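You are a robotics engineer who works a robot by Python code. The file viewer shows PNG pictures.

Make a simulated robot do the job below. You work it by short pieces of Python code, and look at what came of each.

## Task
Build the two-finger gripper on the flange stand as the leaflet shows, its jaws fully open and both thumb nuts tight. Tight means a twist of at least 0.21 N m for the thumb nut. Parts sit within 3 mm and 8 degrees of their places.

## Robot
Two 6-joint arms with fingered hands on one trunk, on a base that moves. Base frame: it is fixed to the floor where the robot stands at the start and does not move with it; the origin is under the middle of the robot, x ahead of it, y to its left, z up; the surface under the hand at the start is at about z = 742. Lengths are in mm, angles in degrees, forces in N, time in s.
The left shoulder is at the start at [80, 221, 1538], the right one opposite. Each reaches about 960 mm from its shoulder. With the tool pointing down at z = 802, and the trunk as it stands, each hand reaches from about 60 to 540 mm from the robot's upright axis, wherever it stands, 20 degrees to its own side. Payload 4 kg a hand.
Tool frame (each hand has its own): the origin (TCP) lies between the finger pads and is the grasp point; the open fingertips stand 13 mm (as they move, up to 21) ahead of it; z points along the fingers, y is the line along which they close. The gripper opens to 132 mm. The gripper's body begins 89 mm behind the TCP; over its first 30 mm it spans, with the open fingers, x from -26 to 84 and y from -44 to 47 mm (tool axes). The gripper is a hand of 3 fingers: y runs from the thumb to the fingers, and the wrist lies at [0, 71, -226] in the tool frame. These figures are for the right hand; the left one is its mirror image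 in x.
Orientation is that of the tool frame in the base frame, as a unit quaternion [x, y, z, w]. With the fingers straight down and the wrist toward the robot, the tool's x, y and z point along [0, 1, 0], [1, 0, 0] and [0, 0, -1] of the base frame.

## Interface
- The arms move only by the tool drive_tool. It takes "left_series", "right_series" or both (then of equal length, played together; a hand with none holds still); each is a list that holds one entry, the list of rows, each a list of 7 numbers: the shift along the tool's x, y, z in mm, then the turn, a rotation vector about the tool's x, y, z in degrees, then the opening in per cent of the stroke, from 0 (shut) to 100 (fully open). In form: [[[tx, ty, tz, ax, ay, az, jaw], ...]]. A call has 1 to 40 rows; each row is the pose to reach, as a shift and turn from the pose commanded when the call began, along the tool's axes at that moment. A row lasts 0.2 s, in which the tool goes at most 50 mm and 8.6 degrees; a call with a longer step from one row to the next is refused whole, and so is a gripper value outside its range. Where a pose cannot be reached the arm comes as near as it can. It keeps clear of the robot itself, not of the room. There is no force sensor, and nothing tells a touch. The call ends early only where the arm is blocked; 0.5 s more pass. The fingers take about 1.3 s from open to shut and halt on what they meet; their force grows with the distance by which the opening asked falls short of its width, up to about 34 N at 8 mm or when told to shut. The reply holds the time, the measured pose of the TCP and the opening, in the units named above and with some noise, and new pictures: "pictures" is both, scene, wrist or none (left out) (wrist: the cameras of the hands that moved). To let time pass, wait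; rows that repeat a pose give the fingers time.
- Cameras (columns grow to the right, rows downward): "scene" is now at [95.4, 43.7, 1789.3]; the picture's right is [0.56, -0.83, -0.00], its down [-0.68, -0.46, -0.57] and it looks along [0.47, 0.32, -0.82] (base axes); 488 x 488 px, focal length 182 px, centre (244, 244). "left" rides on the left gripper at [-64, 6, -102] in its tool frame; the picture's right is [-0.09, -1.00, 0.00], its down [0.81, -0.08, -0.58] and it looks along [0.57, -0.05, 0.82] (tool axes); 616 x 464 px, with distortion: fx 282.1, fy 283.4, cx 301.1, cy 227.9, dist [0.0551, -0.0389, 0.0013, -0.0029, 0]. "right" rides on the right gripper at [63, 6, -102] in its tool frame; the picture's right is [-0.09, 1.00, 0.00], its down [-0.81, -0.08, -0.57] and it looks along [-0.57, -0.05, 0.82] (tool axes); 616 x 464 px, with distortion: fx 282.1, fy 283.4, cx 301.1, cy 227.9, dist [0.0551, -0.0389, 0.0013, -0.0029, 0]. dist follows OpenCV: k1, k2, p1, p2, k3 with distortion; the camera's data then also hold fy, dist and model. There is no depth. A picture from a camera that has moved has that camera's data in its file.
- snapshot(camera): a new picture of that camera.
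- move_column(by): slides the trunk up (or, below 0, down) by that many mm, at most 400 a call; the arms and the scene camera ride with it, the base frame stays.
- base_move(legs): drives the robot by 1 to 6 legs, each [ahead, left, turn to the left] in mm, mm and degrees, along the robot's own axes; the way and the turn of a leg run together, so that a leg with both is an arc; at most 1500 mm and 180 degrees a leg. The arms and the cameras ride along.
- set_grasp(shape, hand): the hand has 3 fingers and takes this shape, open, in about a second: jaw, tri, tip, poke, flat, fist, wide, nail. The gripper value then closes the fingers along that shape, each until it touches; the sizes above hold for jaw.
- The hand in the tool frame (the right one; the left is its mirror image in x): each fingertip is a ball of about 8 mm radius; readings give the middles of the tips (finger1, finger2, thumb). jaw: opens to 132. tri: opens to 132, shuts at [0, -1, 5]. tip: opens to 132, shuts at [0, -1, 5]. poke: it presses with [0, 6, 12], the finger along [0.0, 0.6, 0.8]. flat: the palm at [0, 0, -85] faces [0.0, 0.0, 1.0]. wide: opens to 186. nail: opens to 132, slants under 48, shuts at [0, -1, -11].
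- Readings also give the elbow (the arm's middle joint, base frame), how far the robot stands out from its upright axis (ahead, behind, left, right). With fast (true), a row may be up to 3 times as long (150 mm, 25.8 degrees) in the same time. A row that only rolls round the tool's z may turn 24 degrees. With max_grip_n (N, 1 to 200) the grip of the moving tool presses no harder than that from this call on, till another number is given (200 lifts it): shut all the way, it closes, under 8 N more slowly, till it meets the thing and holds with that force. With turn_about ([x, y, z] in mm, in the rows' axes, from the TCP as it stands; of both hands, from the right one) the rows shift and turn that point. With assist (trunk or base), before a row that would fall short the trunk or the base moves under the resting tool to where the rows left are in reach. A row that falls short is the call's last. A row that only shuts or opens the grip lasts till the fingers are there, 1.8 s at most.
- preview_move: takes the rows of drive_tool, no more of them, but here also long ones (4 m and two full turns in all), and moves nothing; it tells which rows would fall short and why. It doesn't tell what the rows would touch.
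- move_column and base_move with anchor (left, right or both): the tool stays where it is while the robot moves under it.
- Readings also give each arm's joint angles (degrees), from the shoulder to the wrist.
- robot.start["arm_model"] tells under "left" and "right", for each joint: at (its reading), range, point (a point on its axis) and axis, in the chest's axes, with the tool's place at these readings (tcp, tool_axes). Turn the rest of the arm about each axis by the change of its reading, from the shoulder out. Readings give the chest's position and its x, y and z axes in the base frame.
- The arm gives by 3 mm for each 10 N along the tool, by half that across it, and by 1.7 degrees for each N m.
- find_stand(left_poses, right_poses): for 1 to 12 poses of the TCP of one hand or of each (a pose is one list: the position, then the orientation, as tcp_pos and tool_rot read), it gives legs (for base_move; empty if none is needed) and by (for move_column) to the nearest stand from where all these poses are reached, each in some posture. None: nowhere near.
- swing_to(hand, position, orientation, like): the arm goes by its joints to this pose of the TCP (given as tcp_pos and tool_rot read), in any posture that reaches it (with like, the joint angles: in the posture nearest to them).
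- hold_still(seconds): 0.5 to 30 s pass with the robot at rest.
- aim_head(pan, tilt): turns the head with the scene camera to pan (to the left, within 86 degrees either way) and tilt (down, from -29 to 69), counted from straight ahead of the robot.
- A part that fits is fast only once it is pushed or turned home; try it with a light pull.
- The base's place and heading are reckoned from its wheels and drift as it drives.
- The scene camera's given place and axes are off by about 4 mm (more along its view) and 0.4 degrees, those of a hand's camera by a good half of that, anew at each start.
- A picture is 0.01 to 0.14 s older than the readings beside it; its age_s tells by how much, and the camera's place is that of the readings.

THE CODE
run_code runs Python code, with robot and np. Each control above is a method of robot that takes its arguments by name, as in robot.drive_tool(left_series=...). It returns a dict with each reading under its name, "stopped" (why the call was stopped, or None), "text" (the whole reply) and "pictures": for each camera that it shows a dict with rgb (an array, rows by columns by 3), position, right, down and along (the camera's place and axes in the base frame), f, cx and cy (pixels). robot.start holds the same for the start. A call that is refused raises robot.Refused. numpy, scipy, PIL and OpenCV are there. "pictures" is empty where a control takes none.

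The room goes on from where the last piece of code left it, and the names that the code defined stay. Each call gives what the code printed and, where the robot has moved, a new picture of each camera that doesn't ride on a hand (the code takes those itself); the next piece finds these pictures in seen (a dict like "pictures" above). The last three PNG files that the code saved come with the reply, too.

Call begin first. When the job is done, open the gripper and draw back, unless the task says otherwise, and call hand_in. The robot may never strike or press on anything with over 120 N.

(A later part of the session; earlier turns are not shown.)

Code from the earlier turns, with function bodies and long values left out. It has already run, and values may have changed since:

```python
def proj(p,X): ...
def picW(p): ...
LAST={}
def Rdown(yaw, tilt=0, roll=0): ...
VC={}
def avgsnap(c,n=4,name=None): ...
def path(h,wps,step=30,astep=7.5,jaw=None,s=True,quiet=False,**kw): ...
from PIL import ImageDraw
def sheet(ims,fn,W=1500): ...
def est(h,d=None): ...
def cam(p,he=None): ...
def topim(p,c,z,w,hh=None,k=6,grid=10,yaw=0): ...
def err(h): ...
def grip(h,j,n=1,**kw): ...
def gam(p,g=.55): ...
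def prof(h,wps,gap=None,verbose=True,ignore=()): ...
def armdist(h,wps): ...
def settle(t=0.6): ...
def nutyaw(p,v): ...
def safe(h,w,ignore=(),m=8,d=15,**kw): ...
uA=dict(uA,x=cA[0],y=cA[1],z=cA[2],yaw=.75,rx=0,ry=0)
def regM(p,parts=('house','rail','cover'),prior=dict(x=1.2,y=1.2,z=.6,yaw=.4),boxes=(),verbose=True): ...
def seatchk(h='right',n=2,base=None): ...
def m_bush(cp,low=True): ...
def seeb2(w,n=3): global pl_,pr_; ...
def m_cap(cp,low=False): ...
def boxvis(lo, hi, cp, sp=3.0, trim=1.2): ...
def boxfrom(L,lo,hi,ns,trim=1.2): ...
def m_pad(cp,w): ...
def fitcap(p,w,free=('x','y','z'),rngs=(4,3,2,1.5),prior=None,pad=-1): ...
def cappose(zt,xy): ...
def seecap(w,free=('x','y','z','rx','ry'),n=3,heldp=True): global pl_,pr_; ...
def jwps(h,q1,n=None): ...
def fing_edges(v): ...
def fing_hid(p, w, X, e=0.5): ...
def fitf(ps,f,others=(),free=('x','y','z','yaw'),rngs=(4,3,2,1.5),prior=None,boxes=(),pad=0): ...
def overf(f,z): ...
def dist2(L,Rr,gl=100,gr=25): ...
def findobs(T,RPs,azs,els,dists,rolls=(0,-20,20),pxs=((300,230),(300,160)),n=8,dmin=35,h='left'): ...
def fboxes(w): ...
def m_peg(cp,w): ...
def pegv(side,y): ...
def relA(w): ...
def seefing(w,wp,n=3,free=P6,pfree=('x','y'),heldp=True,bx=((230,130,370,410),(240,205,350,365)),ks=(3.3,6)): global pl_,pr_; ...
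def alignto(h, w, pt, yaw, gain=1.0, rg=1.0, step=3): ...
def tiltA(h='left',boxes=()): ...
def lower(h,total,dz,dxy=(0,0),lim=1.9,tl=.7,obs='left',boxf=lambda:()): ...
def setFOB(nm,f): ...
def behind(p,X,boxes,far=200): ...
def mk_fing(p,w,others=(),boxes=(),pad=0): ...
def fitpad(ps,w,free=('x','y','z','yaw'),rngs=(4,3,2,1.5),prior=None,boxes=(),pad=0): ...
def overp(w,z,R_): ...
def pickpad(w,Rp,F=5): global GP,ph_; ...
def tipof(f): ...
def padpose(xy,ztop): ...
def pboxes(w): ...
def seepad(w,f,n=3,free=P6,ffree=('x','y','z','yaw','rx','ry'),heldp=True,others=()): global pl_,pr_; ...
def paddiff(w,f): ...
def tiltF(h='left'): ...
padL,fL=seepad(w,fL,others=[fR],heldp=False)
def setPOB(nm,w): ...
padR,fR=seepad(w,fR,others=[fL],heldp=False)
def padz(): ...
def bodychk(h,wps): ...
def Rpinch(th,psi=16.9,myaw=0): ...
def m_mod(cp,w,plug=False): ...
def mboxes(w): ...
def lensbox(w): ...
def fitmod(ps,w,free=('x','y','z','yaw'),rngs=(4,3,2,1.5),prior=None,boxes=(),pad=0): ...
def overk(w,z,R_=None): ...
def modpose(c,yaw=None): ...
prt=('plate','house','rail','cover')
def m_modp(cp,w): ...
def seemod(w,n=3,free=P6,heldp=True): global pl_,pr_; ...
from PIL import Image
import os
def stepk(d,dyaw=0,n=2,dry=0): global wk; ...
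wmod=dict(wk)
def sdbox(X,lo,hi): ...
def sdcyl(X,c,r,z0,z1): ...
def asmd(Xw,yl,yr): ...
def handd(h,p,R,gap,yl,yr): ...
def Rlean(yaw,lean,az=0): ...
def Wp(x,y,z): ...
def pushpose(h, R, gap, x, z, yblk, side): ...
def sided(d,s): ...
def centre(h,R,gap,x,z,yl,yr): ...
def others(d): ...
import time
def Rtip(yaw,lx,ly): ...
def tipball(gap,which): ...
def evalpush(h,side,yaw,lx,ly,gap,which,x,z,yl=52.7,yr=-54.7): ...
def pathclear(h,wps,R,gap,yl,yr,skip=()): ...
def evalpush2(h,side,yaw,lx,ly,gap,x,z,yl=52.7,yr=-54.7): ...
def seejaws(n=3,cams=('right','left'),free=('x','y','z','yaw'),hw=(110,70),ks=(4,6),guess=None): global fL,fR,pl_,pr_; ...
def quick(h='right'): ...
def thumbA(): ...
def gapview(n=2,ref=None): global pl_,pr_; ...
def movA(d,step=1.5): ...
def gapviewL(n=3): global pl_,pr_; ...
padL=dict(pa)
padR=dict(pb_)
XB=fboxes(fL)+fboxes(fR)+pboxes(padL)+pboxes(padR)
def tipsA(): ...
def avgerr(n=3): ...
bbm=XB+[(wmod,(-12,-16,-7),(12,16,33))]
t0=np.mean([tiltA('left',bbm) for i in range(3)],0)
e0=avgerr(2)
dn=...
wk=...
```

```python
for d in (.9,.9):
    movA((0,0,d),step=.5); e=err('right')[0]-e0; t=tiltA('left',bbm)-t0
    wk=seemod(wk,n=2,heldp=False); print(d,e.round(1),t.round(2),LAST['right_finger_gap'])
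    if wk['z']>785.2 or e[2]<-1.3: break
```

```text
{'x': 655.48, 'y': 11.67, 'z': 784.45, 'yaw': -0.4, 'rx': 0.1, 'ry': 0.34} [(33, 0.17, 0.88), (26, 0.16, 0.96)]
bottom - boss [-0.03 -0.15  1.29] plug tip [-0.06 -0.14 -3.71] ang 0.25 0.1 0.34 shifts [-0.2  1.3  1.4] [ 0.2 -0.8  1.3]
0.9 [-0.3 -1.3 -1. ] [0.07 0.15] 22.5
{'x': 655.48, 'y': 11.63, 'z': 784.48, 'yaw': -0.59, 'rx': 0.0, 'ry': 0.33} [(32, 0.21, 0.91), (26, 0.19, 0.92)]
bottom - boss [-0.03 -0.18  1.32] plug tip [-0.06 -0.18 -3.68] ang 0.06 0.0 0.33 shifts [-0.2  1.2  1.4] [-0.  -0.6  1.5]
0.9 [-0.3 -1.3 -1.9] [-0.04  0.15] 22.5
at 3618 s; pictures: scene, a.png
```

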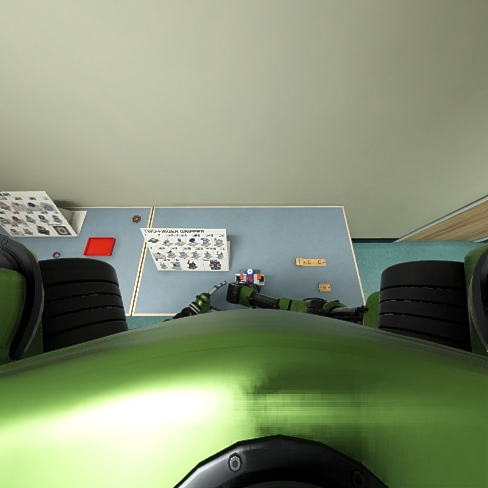

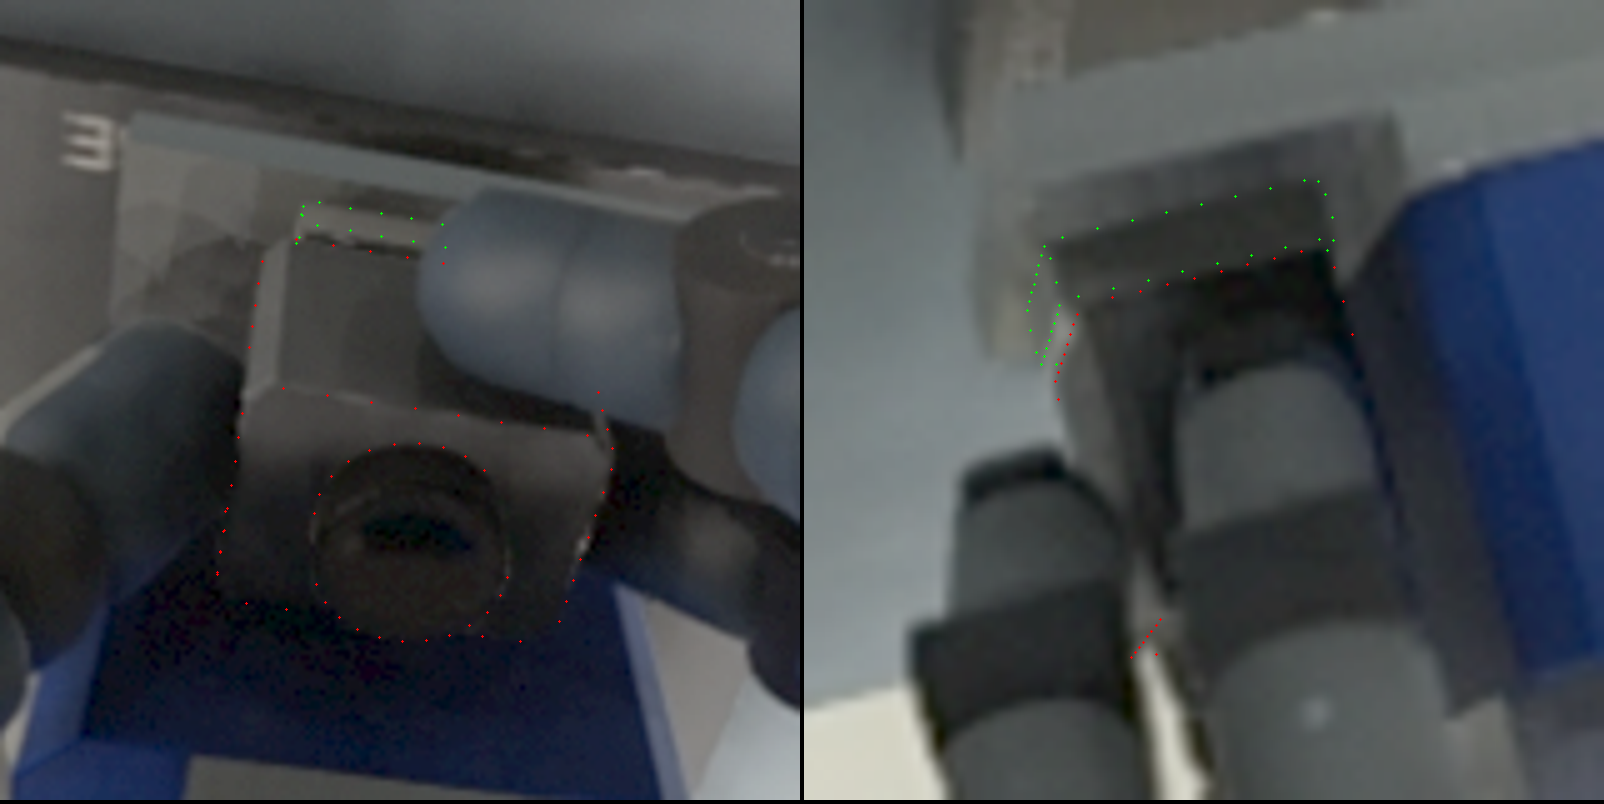

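```python
for d in (-1.8,-1.5,-1.5,-1.2):
    movA((0,0,d),step=.8); e=err('right')[0]-e0; t=tiltA('left',bbm)-t0; print(d,e.round(1),t.round(2))
    if np.abs(t).max()>.3: break
for d in (2.,1.8):
    movA((0,0,d),step=.9); print((err('right')[0]-e0).round(1))
grip('right',20/1.32,n=2,max_grip_n=5)
for j in (19,23,27,30.3): print(grip('right',j,n=2)[0])
settle(.6); wk=seemod(wk,n=4,heldp=False); print(tipsA())
```

```text
-1.8 [ 0.  -0.8 -0.1] [-0.04  0.06]
-1.5 [0.1 0.  1.2] [-0.02  0.09]
-1.5 [-0.1 -0.8  1.8] [-0.02  0.11]
-1.2 [ 0.3 -0.7  2.5] [-0.05  0.08]
[ 0.1 -1.3  0.6]
[-0.  -0.6 -0.3]
26.0
31.5
36.1
39.9
{'x': 654.95, 'y': 11.32, 'z': 785.57, 'yaw': -1.81, 'rx': 0.87, 'ry': -0.25} [(61, 0.3, 0.75), (20, 0.17, 0.6)]
bottom - boss [-0.56 -0.49  2.41] plug tip [-0.54 -0.42 -2.59] ang -1.15 0.87 -0.25 shifts [-0.3  0.8  1.6] [-0.  -0.5  1.5]
[[-25.3  22.   15.6]
 [ -0.7  27.9  15.6]
 [  2.9 -29.6  16.6]]
at 3630 s; pictures: scene, a.png
```

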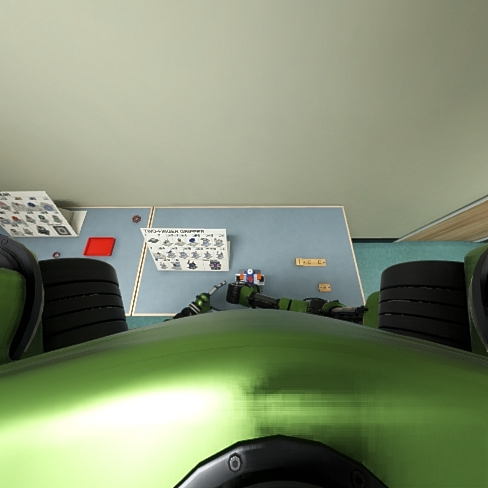

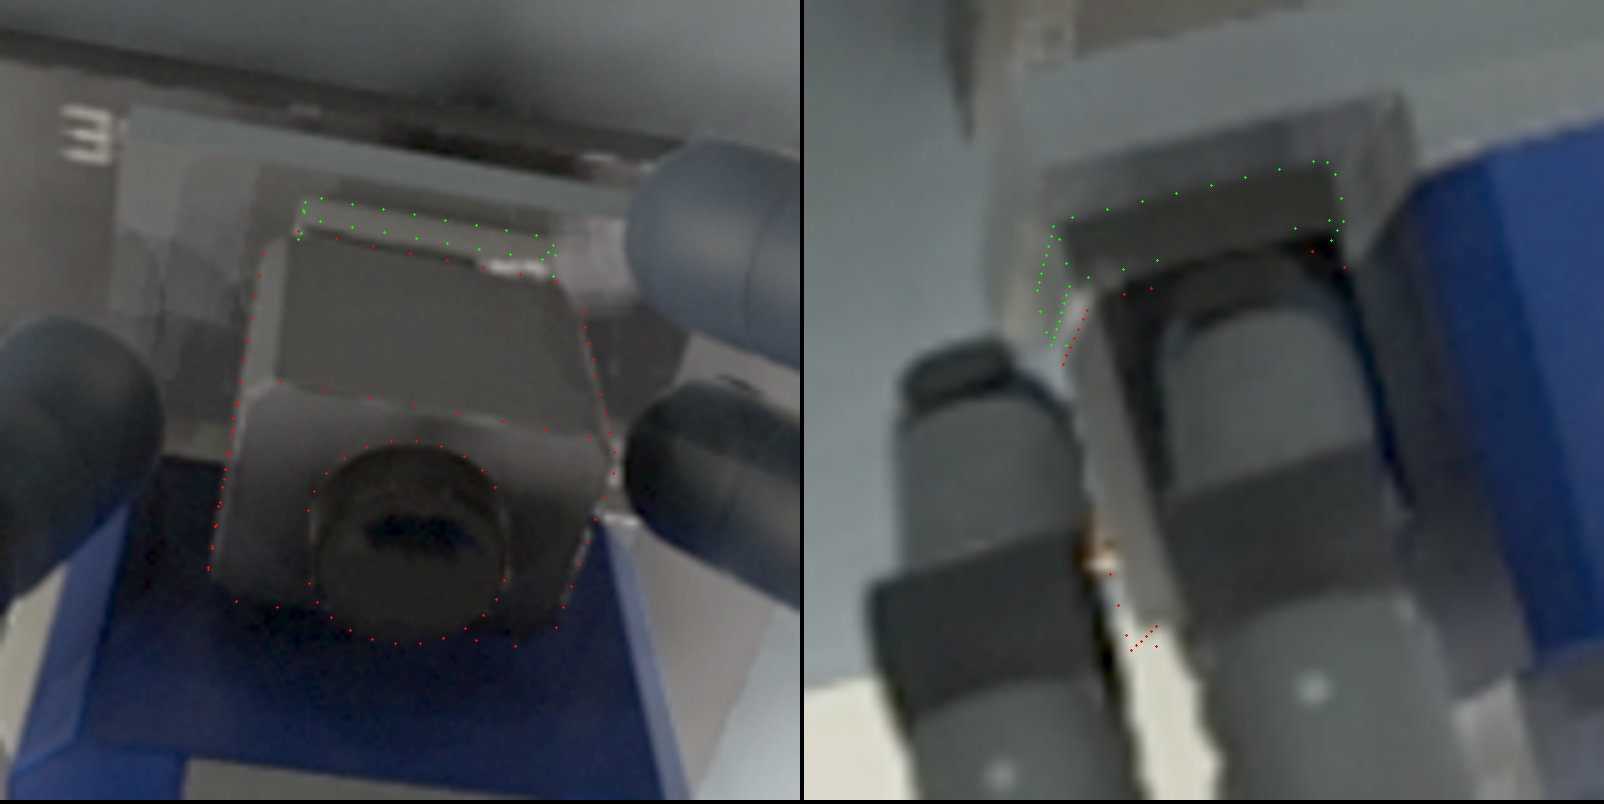

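```python
movA((-1.5,.8,2),step=1.5)
p,R=VC['right']
w=[(p+[-7,0,12],R,None),(p+[-26,0,37],R,None)]
path('right',w,step=6,s=False); settle(.5)
safe('right',[(np.array([612,8,875.]),Rdown(124),None)],step=10,astep=5); settle(.8)
wk=seemod(wmod,n=5,heldp=False)
```

```text
right p [623.65   9.26 842.35] err [1.88 1.61 1.25] [ 0.23 -0.27  0.08] gap 40.0 q [ -77  -12    0   86  -19 -109  -29]
margin 6.3 leaflet 195 obst 27 j6 109 q [ -82.  -16.    0.   94.  -27. -109.  -43.]
armdist 85
right p [611.93   8.01 875.05] err [-0.07  0.01  0.05] [ 0.12 -0.1  -0.1 ] gap 40.0 q [ -83  -16    0   95  -26 -109  -42]
{'x': 655.77, 'y': 11.4, 'z': 784.1, 'yaw': -1.63, 'rx': -0.23, 'ry': 0.15} [(71, 0.18, 0.87), (76, 0.4, 0.62)]
bottom - boss [ 0.25 -0.42  0.93] plug tip [ 0.24 -0.44 -4.07] ang -0.97 -0.23 0.15 shifts [-0.1  1.2  0.9] [-0.3 -0.3  1. ]
at 3636 s; pictures: scene, a.png
```

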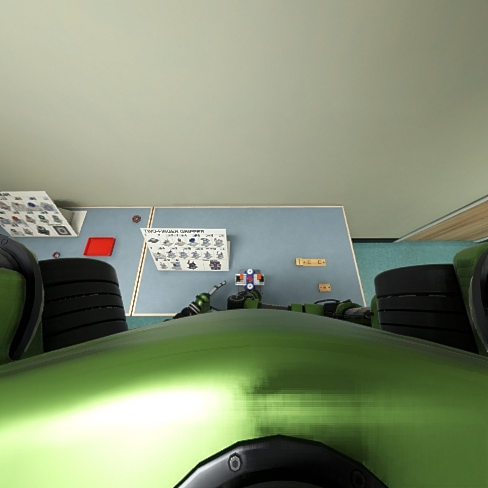

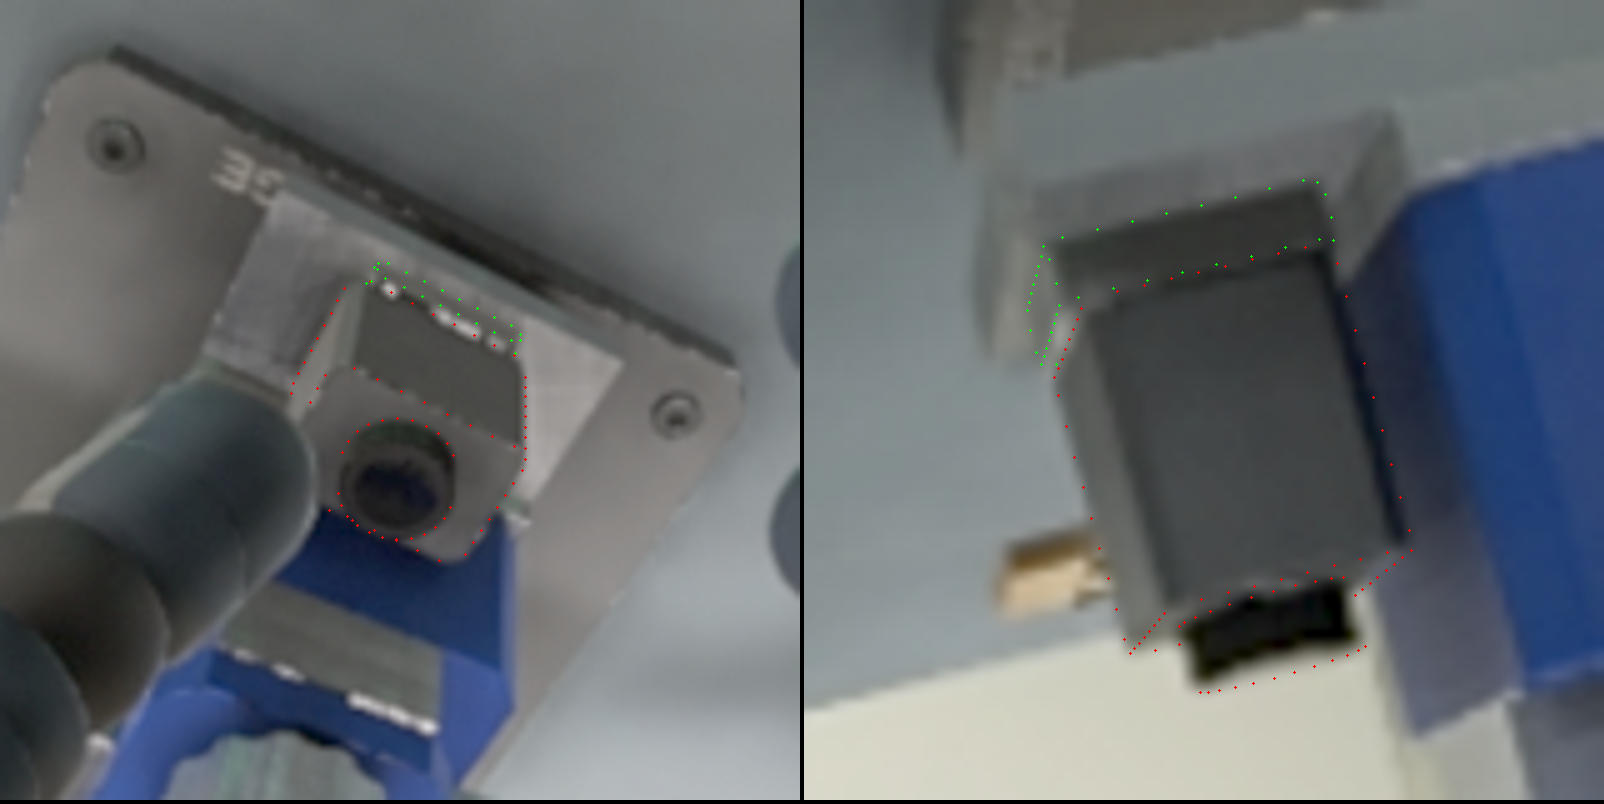

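```python
wmod=dict(wk)
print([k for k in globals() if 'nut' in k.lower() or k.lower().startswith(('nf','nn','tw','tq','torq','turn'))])
txt=open('printed.txt').read(); print(len(txt))
```

```text
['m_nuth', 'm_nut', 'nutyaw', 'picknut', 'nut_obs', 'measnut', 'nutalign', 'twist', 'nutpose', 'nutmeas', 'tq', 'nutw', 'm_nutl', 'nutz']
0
at 3636 s; pictures: none, as the robot has not moved
```

```python
rows=[]; ims=[]
names=[k for k,v in list(globals().items()) if isinstance(v,dict) and 'rgb' in v and 'rd' in v]
names.sort(key=lambda k:globals()[k]['li']); lastli=-1
for n in names:
    q=globals()[n]
    if q['li']==lastli: continue
    P=q['position']; uv=proj(q,Wp(38,0,864))
    d=P-Wp(38,0,864)
    if not(20<uv[0]<596 and 20<uv[1]<444) or np.linalg.norm(d)>300 or d[2]<.45*np.linalg.norm(d): continue
    lastli=q['li']
    try: qq=regM(q,verbose=False)
    except Exception as e: continue
    im=topim(gam(qq,.8),Wp(38,0,0),864.2,17,k=7,grid=0,yaw=uA['yaw']); im2=topim(gam(qq,.8),Wp(-38,0,0),864.2,17,k=7,grid=0,yaw=uA['yaw'])
    S=Image.new('RGB',(im.width,2*im.height)); S.paste(im,(0,0)); S.paste(im2,(0,im.height)); ImageDraw.Draw(S).text((2,2),'%s t=%d'%(n,q['rd']['time']),fill=(255,255,0)); ims.append(S)
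    ph=[round(nutyaw(qq,dict(x=Wp(s*38,0,0)[0],y=Wp(s*38,0,0)[1],z=864.2,yaw=0,rx=0,ry=0,r=12.6)),1) for s in (1,-1)]
    print(n,round(q['rd']['time']),qq['shift'].round(1),ph)
sheet(ims,'a.png',1950)
```

```text
pD 579 [-0.5  0.3 -0.2] [13.3, -10.3]
pr 704 [ 0.6 -0.2  0.4] [-14.3, 0.2]
A0 2049 [-0.1  1.1 -0.2] [-10.9, 6.3]
a2_ 2084 [-1.5  0.4  0.2] [3.4, -0.9]
code239:7: RuntimeWarning: Mean of empty slice.
  uv=proj(p,X); s_=map_coordinates(im,[uv[:,1],uv[:,0]],order=1); s_=(s_-s_[ok].mean())*ok; return float(np.degrees(np.angle((s_*np.exp(12j*t)).sum()))/12)
numpy/_core/_methods.py:144: RuntimeWarning: invalid value encountered in divide
  ret = ret.dtype.type(ret / rcount)
a3_ 2087 [-1.5  0.2  0.1] [7.2, nan]
qr 2267 [-0.  -1.1  0.2] [7.0, -15.0]
qb 2504 [ 0.5 -1.3  0.2] [4.8, 11.7]
PV1 3580 [ 0.  -0.   0.1] [-13.3, -11.3]
PV2 3583 [-0.  -0.   0.4] [-13.4, -10.1]
PV3 3585 [0.  0.1 0.6] [-13.3, -11.4]
pr_ 3636 [-0.3 -0.   0.4] [-13.4, -11.6]
at 3636 s; pictures: a.png
```

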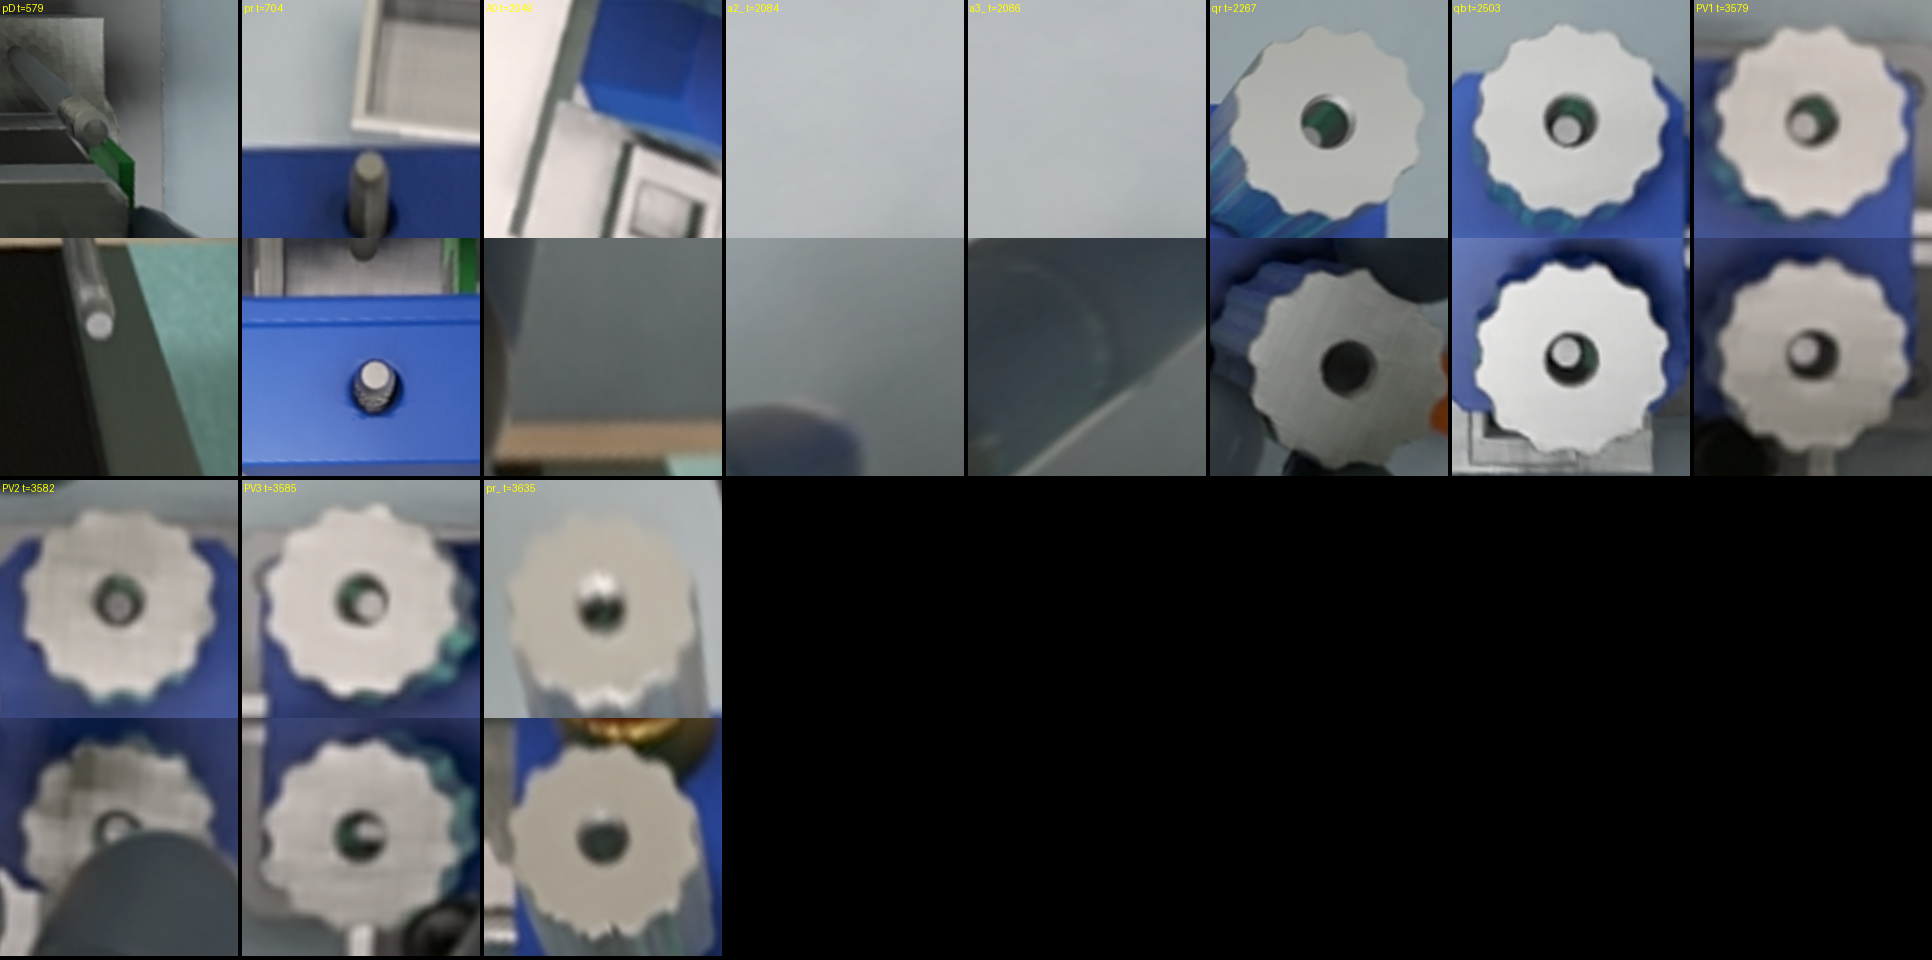

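```python
import json
fs=sorted([f for f in os.listdir('pics') if f.endswith('.json')],key=lambda f:int(f.split('_')[0]))
from scipy.ndimage import map_coordinates, gaussian_filter
tt=np.radians(np.arange(0,360,3.)); ring=np.c_[np.cos(tt),np.sin(tt),0*tt]; E12=np.exp(12j*tt)
offs=np.array([(a_,b_,0) for a_ in np.arange(-7,7.1,.5) for b_ in np.arange(-7,7.1,.5)])
def phase(q,c):
    im=q['g']; best=None
    def samp(r):
        X=(c+offs)[:,None]+r*ring[None]; uv=proj(q,X.reshape(-1,3)); return map_coordinates(im,[uv[:,1],uv[:,0]],order=1,mode='nearest').reshape(len(offs),-1)
    s_=samp(12.7); si=samp(10.5); so=samp(14.6); con=np.sign(si-so)*(np.abs(si-so)>12)
    sn=np.clip((s_-so)/np.where(np.abs(si-so)>12,si-so,1e9),0,1); z=((sn-.5)*np.abs(con)*E12).mean(1); i=np.abs(z).argmax()
    return np.degrees(np.angle(z[i]))/12,abs(z[i]),offs[i]
out=[]; lastP={}; t0_=time.time()
for f in fs:
    if 'scene' in f or int(f.split('_')[0])<3000: continue
    j=json.load(open('pics/'+f)); j={k:(np.array(v) if isinstance(v,list) else v) for k,v in j.items()}
    hcam=f.split('_')[1]
    if hcam in lastP and np.linalg.norm(lastP[hcam]-j['position'])<1.5: continue
    lastP[hcam]=j['position']; q=picW(j); row=[]
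    for s in (1,-1):
        c=Wp(s*38,0,864.2); d=q['position']-c; uv=proj(q,c)
        row.append(20<uv[0]<596 and 20<uv[1]<444 and np.linalg.norm(d)<260 and d[2]>.6*np.linalg.norm(d))
    if any(row): out.append((f,q,row))
print(len(out),time.time()-t0_, out[0][0],out[-1][0])
```

```text
260 1.0253136157989502 3026_right.json 6812_right.json
at 3636 s; pictures: none, as the robot has not moved
```

```python
PH=[]
for f,q,row in out:
    rgb=np.array(Image.open('pics/'+f.replace('.json','.png')).convert('RGB')).astype(np.float32); q['g']=gaussian_filter(rgb[...,0]*.6+rgb[...,1]*.4,.5)
    r_=[phase(q,Wp(s*38,0,864.2)) if ok else None for s,ok in zip((1,-1),row)]; PH.append((int(f.split('_')[0]),r_)); del q['g']
S=Image.new('RGB',(1900,700),'white'); d=ImageDraw.Draw(S)
for k in (0,1):
    for a_ in range(-15,16,5): y=175+350*k-a_*10; d.line([40,y,1900,y],fill=(220,220,220)); d.text((2,y-5),str(a_),fill='black')
for i,(n,r_) in enumerate(PH):
    x=45+i*7
    if i%10==0: d.text((x,338),str(n),fill='black')
    for k in (0,1):
        if r_[k] and r_[k][1]>.1: y=175+350*k-r_[k][0]*10; rr=1+r_[k][1]*10; d.ellipse([x-rr,y-rr,x+rr,y+rr],fill=('red','blue')[k])
S.save('a.png')
```

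```text
at 3636 s; pictures: a.png
```

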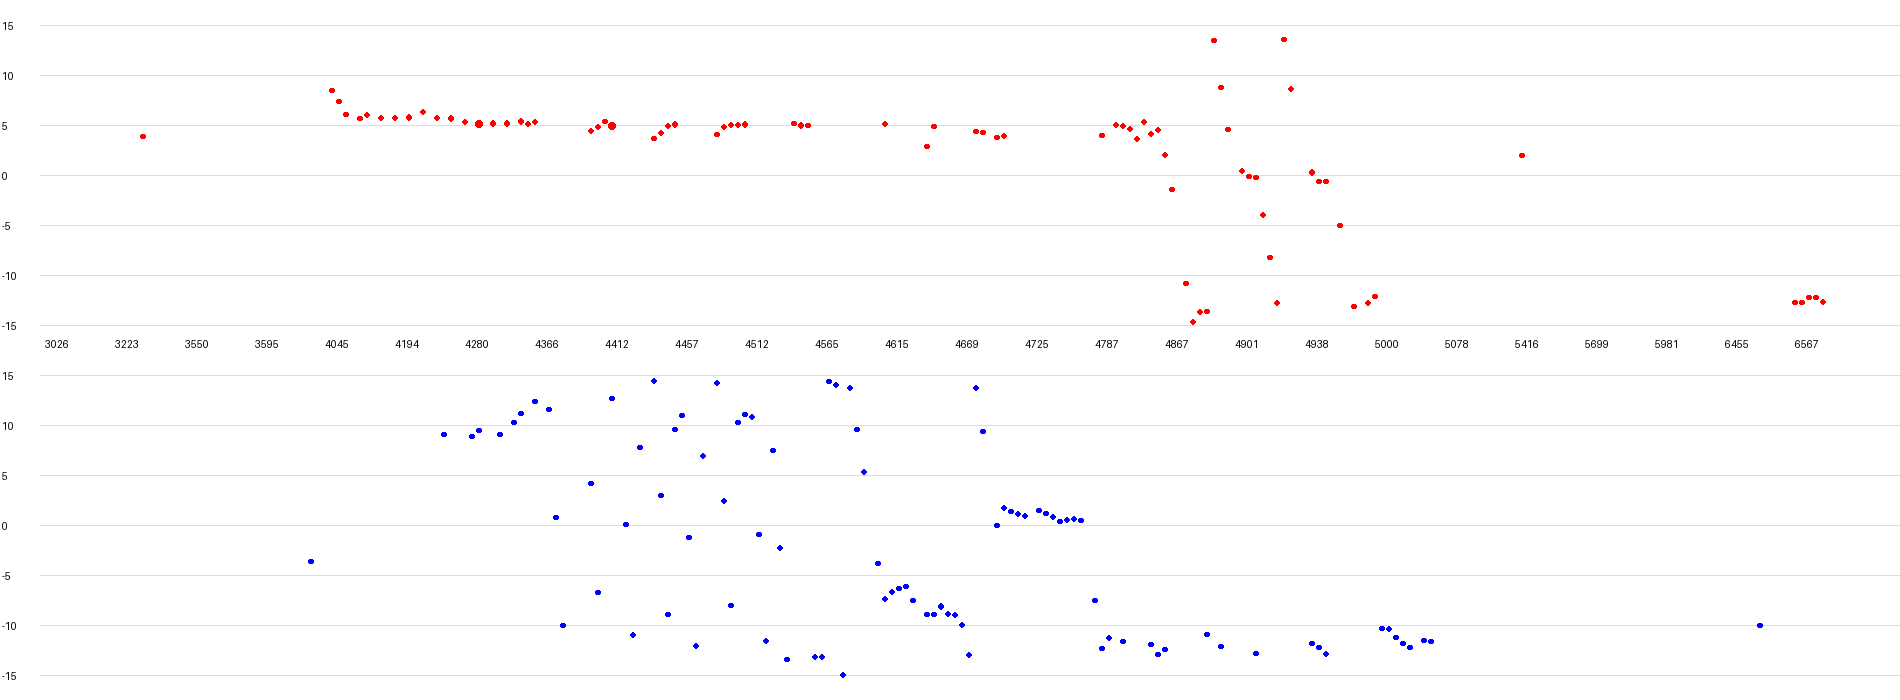

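```python
w=[(np.array([612,0,925.]),Rdown(148),None),(np.array([620,-130,985.]),Rtip(165,0,10),None)]
print(bodychk('right',w)); safe('right',w,step=15,astep=5); grip('right',100,n=3,max_grip_n=200); settle(.6)
pL,RL=est('left')
for d in ([0,50,50],[0,40,90],[-10,60,30],[0,0,80]):
    print(d,prof('left',[(pL+d,RL,None)]),round(armdist('left',[(pL+d,RL,None)])))
print(LAST['trunk travel left (down, up)'])
```

```text
99
margin 7.0 leaflet 229 obst 34 j6 70 q [-71. -53.   0. 131. -39. -70. -79.]
armdist 97
right p [ 619.13 -131.99  984.39] err [-0.87 -1.99 -0.61] [-0.21  0.12 -0.  ] gap 40.0 q [-76 -54   0 131 -40 -73 -75]
margin 18.4 leaflet 123 obst 57 j6 58 q [ -77.  -48.    0.   76. -132.  -59.   32.]
[0, 50, 50] 73.46029267126414 263
margin 13.1 leaflet 124 obst 55 j6 54 q [ -75.  -53.    0.   87. -130.  -54.   27.]
[0, 40, 90] 52.41407015388256 253
margin 21.0 leaflet 123 obst 53 j6 59 q [ -73.  -45.    0.   68. -137.  -61.   37.]
[-10, 60, 30] 83.88031595623988 266
margin 17.4 leaflet 125 obst 49 j6 49 q [ -68.  -49.    0.   86. -137.  -49.   28.]
[0, 0, 80] 69.69005212095817 221
[-830.0, 10.0]
at 3641 s; pictures: scene
```

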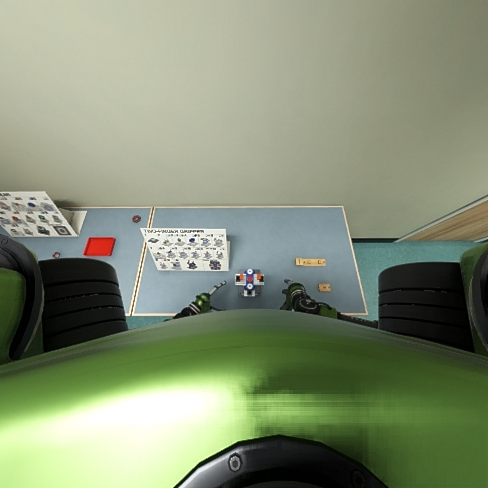

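```python
safe('left',[(pL+[-10,55,75],RL,None)],step=12); settle(1.)
a_=cam(avgsnap('left',4)); b_=cam(avgsnap('right',4))
print('seat',seatchk('left',3))
print(proj(a_,Wp(0,0,840)),proj(b_,Wp(0,0,840)))
sheet([Image.fromarray(gam(a_,.75)['rgb']).resize((924,696),Image.BICUBIC).rotate(180),Image.fromarray(gam(b_,.75)['rgb']).resize((924,696),Image.BICUBIC).rotate(180)],'a.png',1900)
```

```text
margin 14.1 leaflet 125 obst 57 j6 56 q [ -73.  -52.    0.   82. -135.  -56.   32.]
armdist 260
left p [617.46 195.87 910.05] err [-1.51  1.02  1.26] [ 0.1   0.05 -0.05] gap 131.3 q [ -71  -53    0   84 -137  -54   32]
seat [ 0.79 -0.57 -0.72 -0.17 -0.21 -0.55]
[353.73 135.  ] [256.03 244.74]
at 3645 s; pictures: scene, a.png
```

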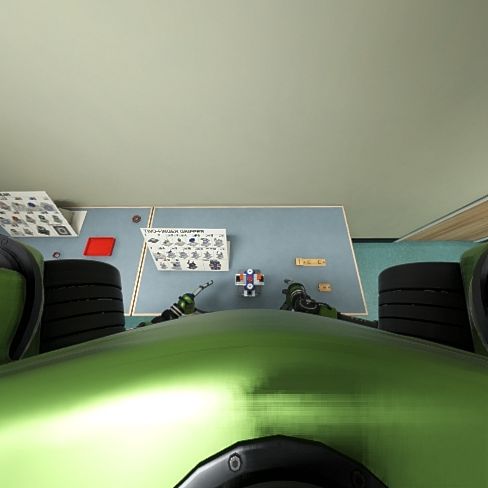

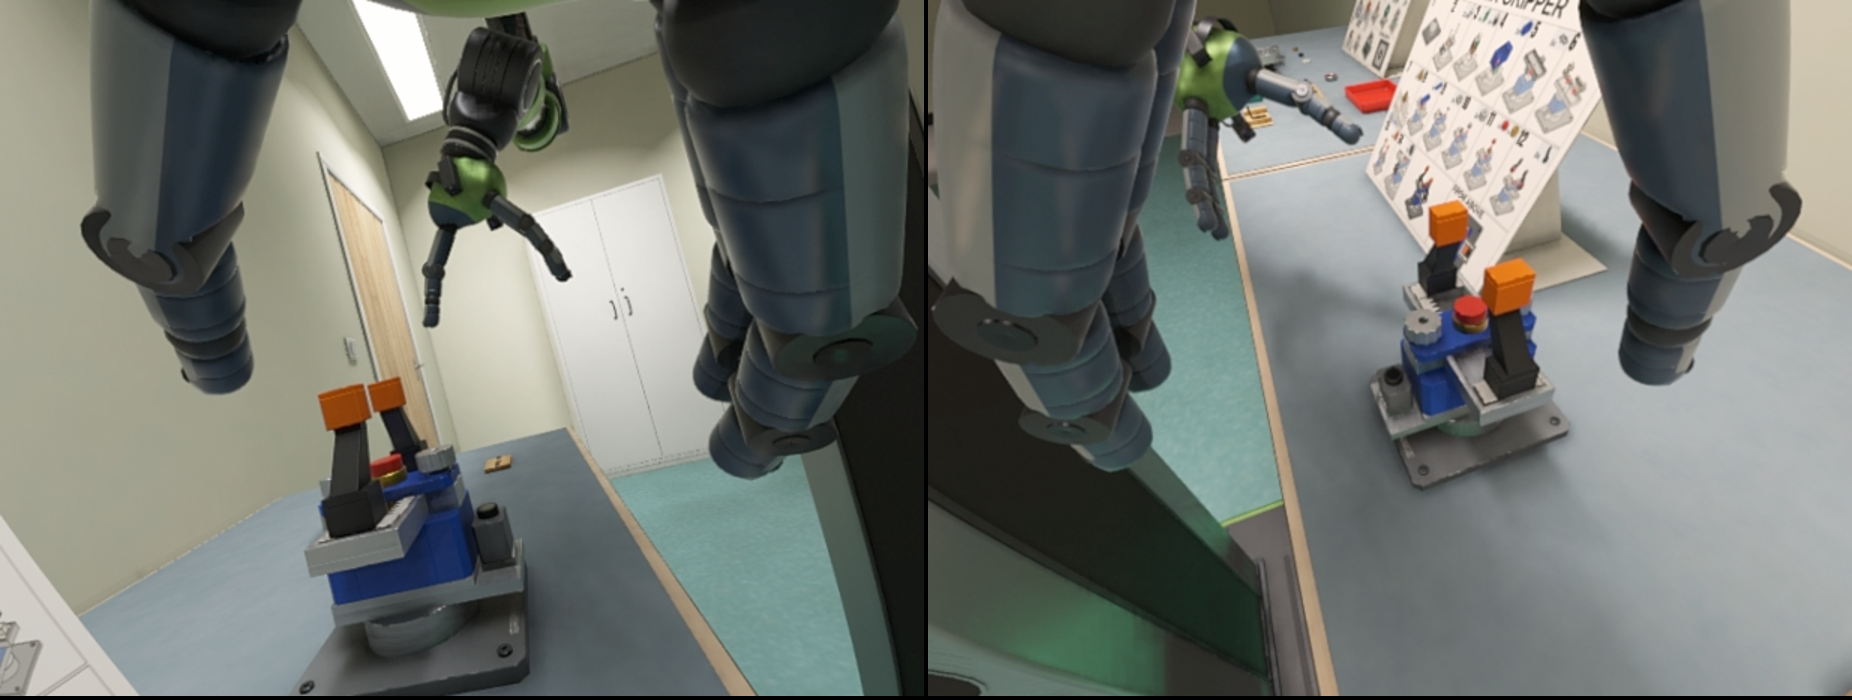

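```python
bb=XB+[(wmod,(-12,-16,-7),(12,16,33))]
psv=[regM(a_,boxes=bb,parts=prt),regM(b_,boxes=bb,parts=prt)]
pb=[(f,(-12.5,10,57),(12.5,28,81)) for f in (fL,fR)]
a,_=fitf(psv,fL,others=[fR],boxes=pb); b,_=fitf(psv,fR,others=[fL],boxes=pb); pa,_=fitpad(psv,padL); pb_,_=fitpad(psv,padR)
print(relA(a),relA(b),relA(pa),relA(pb_))
s_now=avgsnap('scene',4); j0=json.load(open('pics/000_scene.json')); j0={k:(np.array(v) if isinstance(v,list) else v) for k,v in j0.items()}; s0=picW(j0); s0['rgb']=np.array(Image.open('pics/000_scene.png').convert('RGB'))
sheet([topim(s,[860,150],742,750,300,k=1.2,grid=0) for s in (s0,s_now)],'a.png',1900)
```

```text
regM left [-0.04  0.36  1.03] 0.19 461
regM right [-0.3   1.39  0.81] -0.1 417
{'x': 721.06, 'y': 71.72, 'z': 841.39, 'yaw': 179.66} [(68, 0.28, 0.72), (60, 0.15, 0.83)]
{'x': 720.05, 'y': -50.26, 'z': 842.0, 'yaw': 0.27} [(67, 0.19, 0.75), (61, 0.23, 0.84)]
{'x': 720.55, 'y': 52.2, 'z': 922.25, 'yaw': -0.4} [(47, 0.25, 0.89), (65, 0.35, 0.66)]
{'x': 720.69, 'y': -31.63, 'z': 922.39, 'yaw': 0.44} [(46, 0.2, 1.0), (66, 0.23, 0.86)]
[ -0.13  61.11 841.39] [  0.26 -60.88 842.  ] [ -0.41  41.58 922.25] [  0.69 -42.24 922.39]
at 3645 s; pictures: a.png
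```

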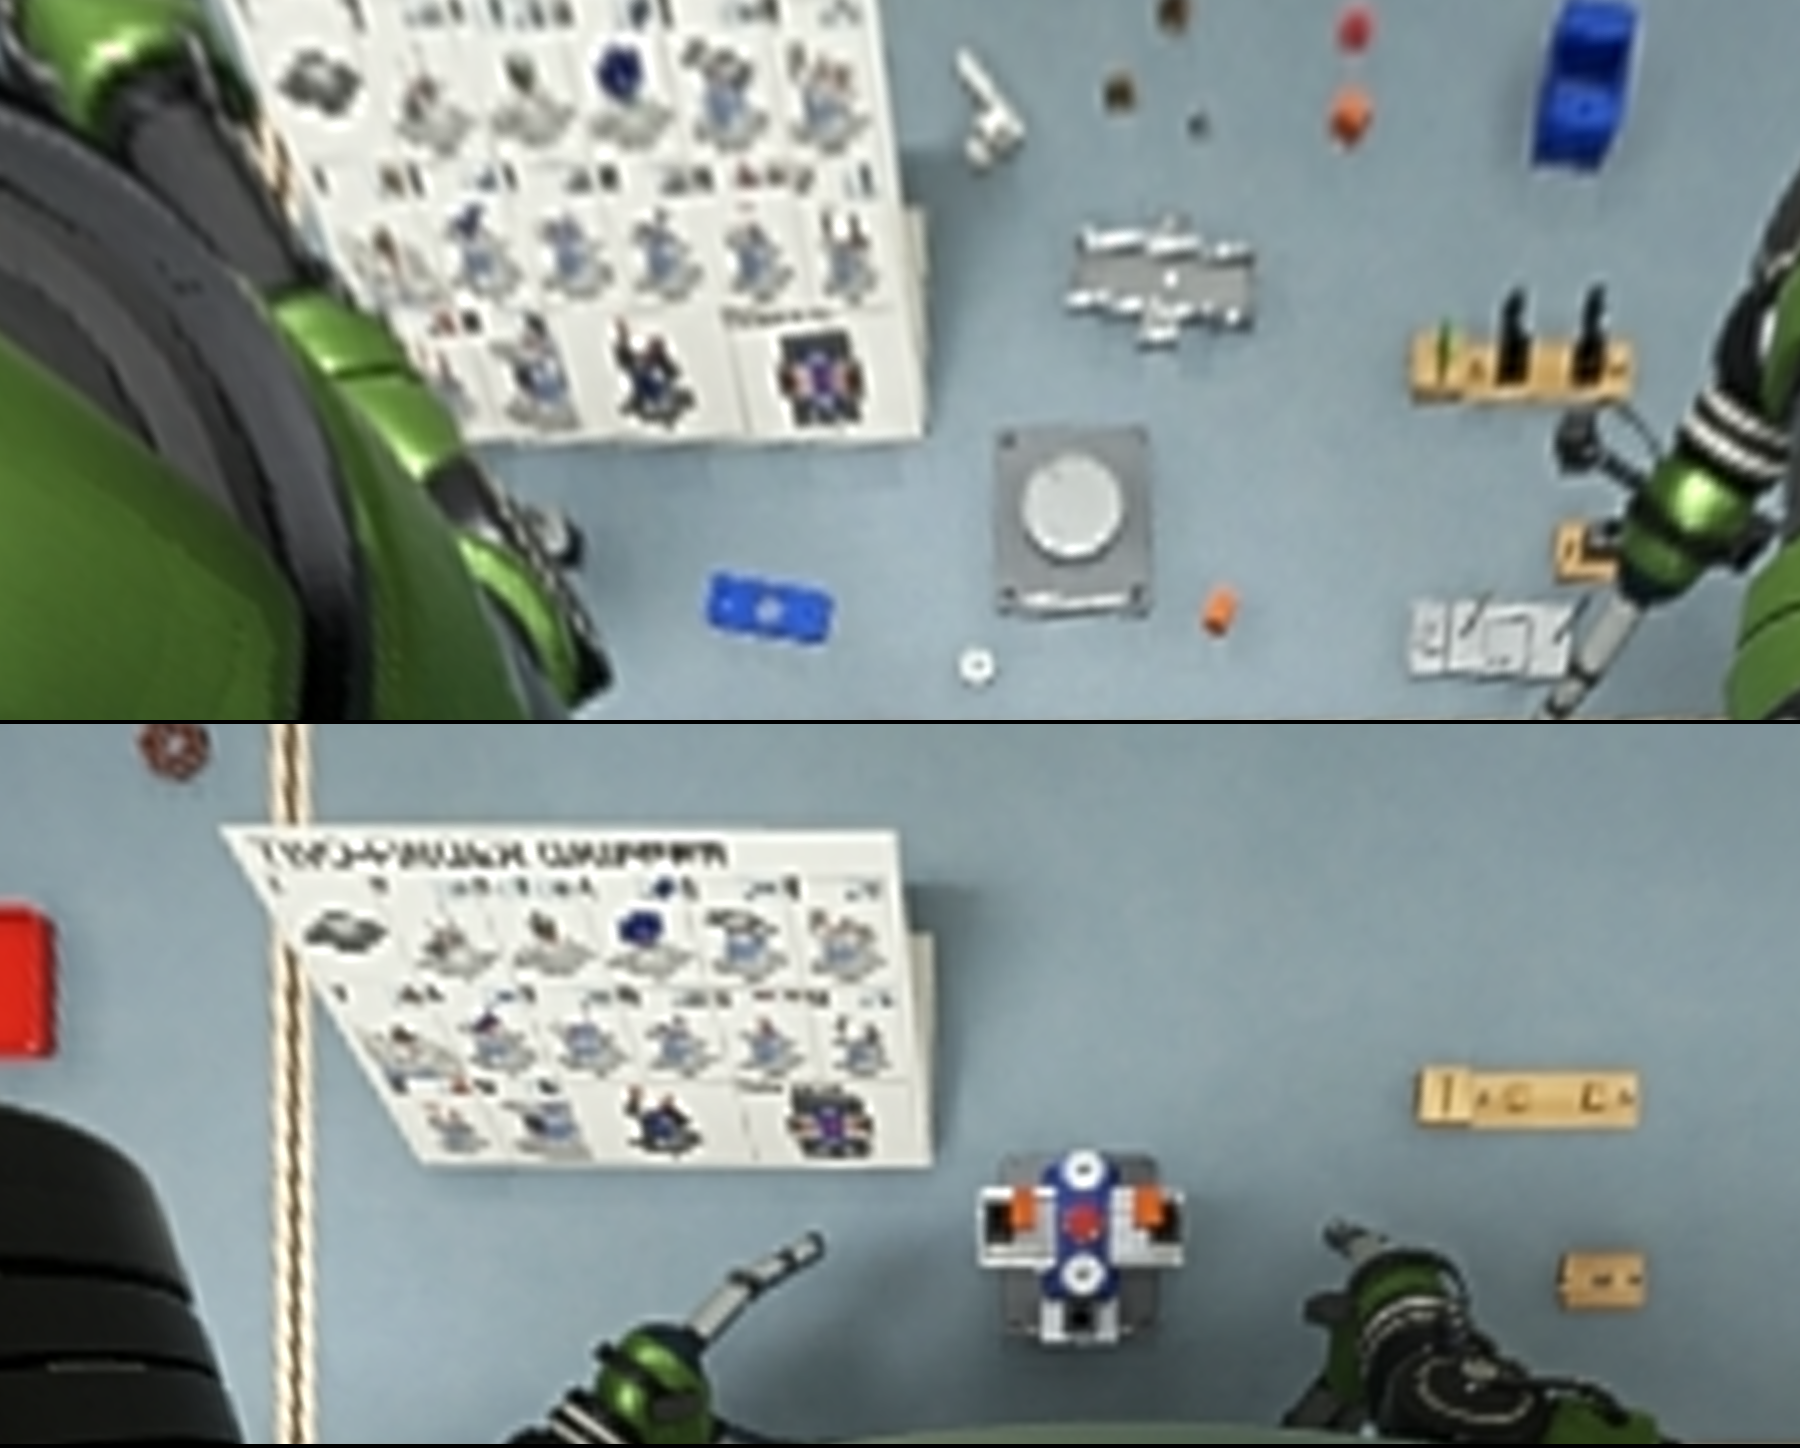

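Request:
hand_in()

```text
Handed in.
```

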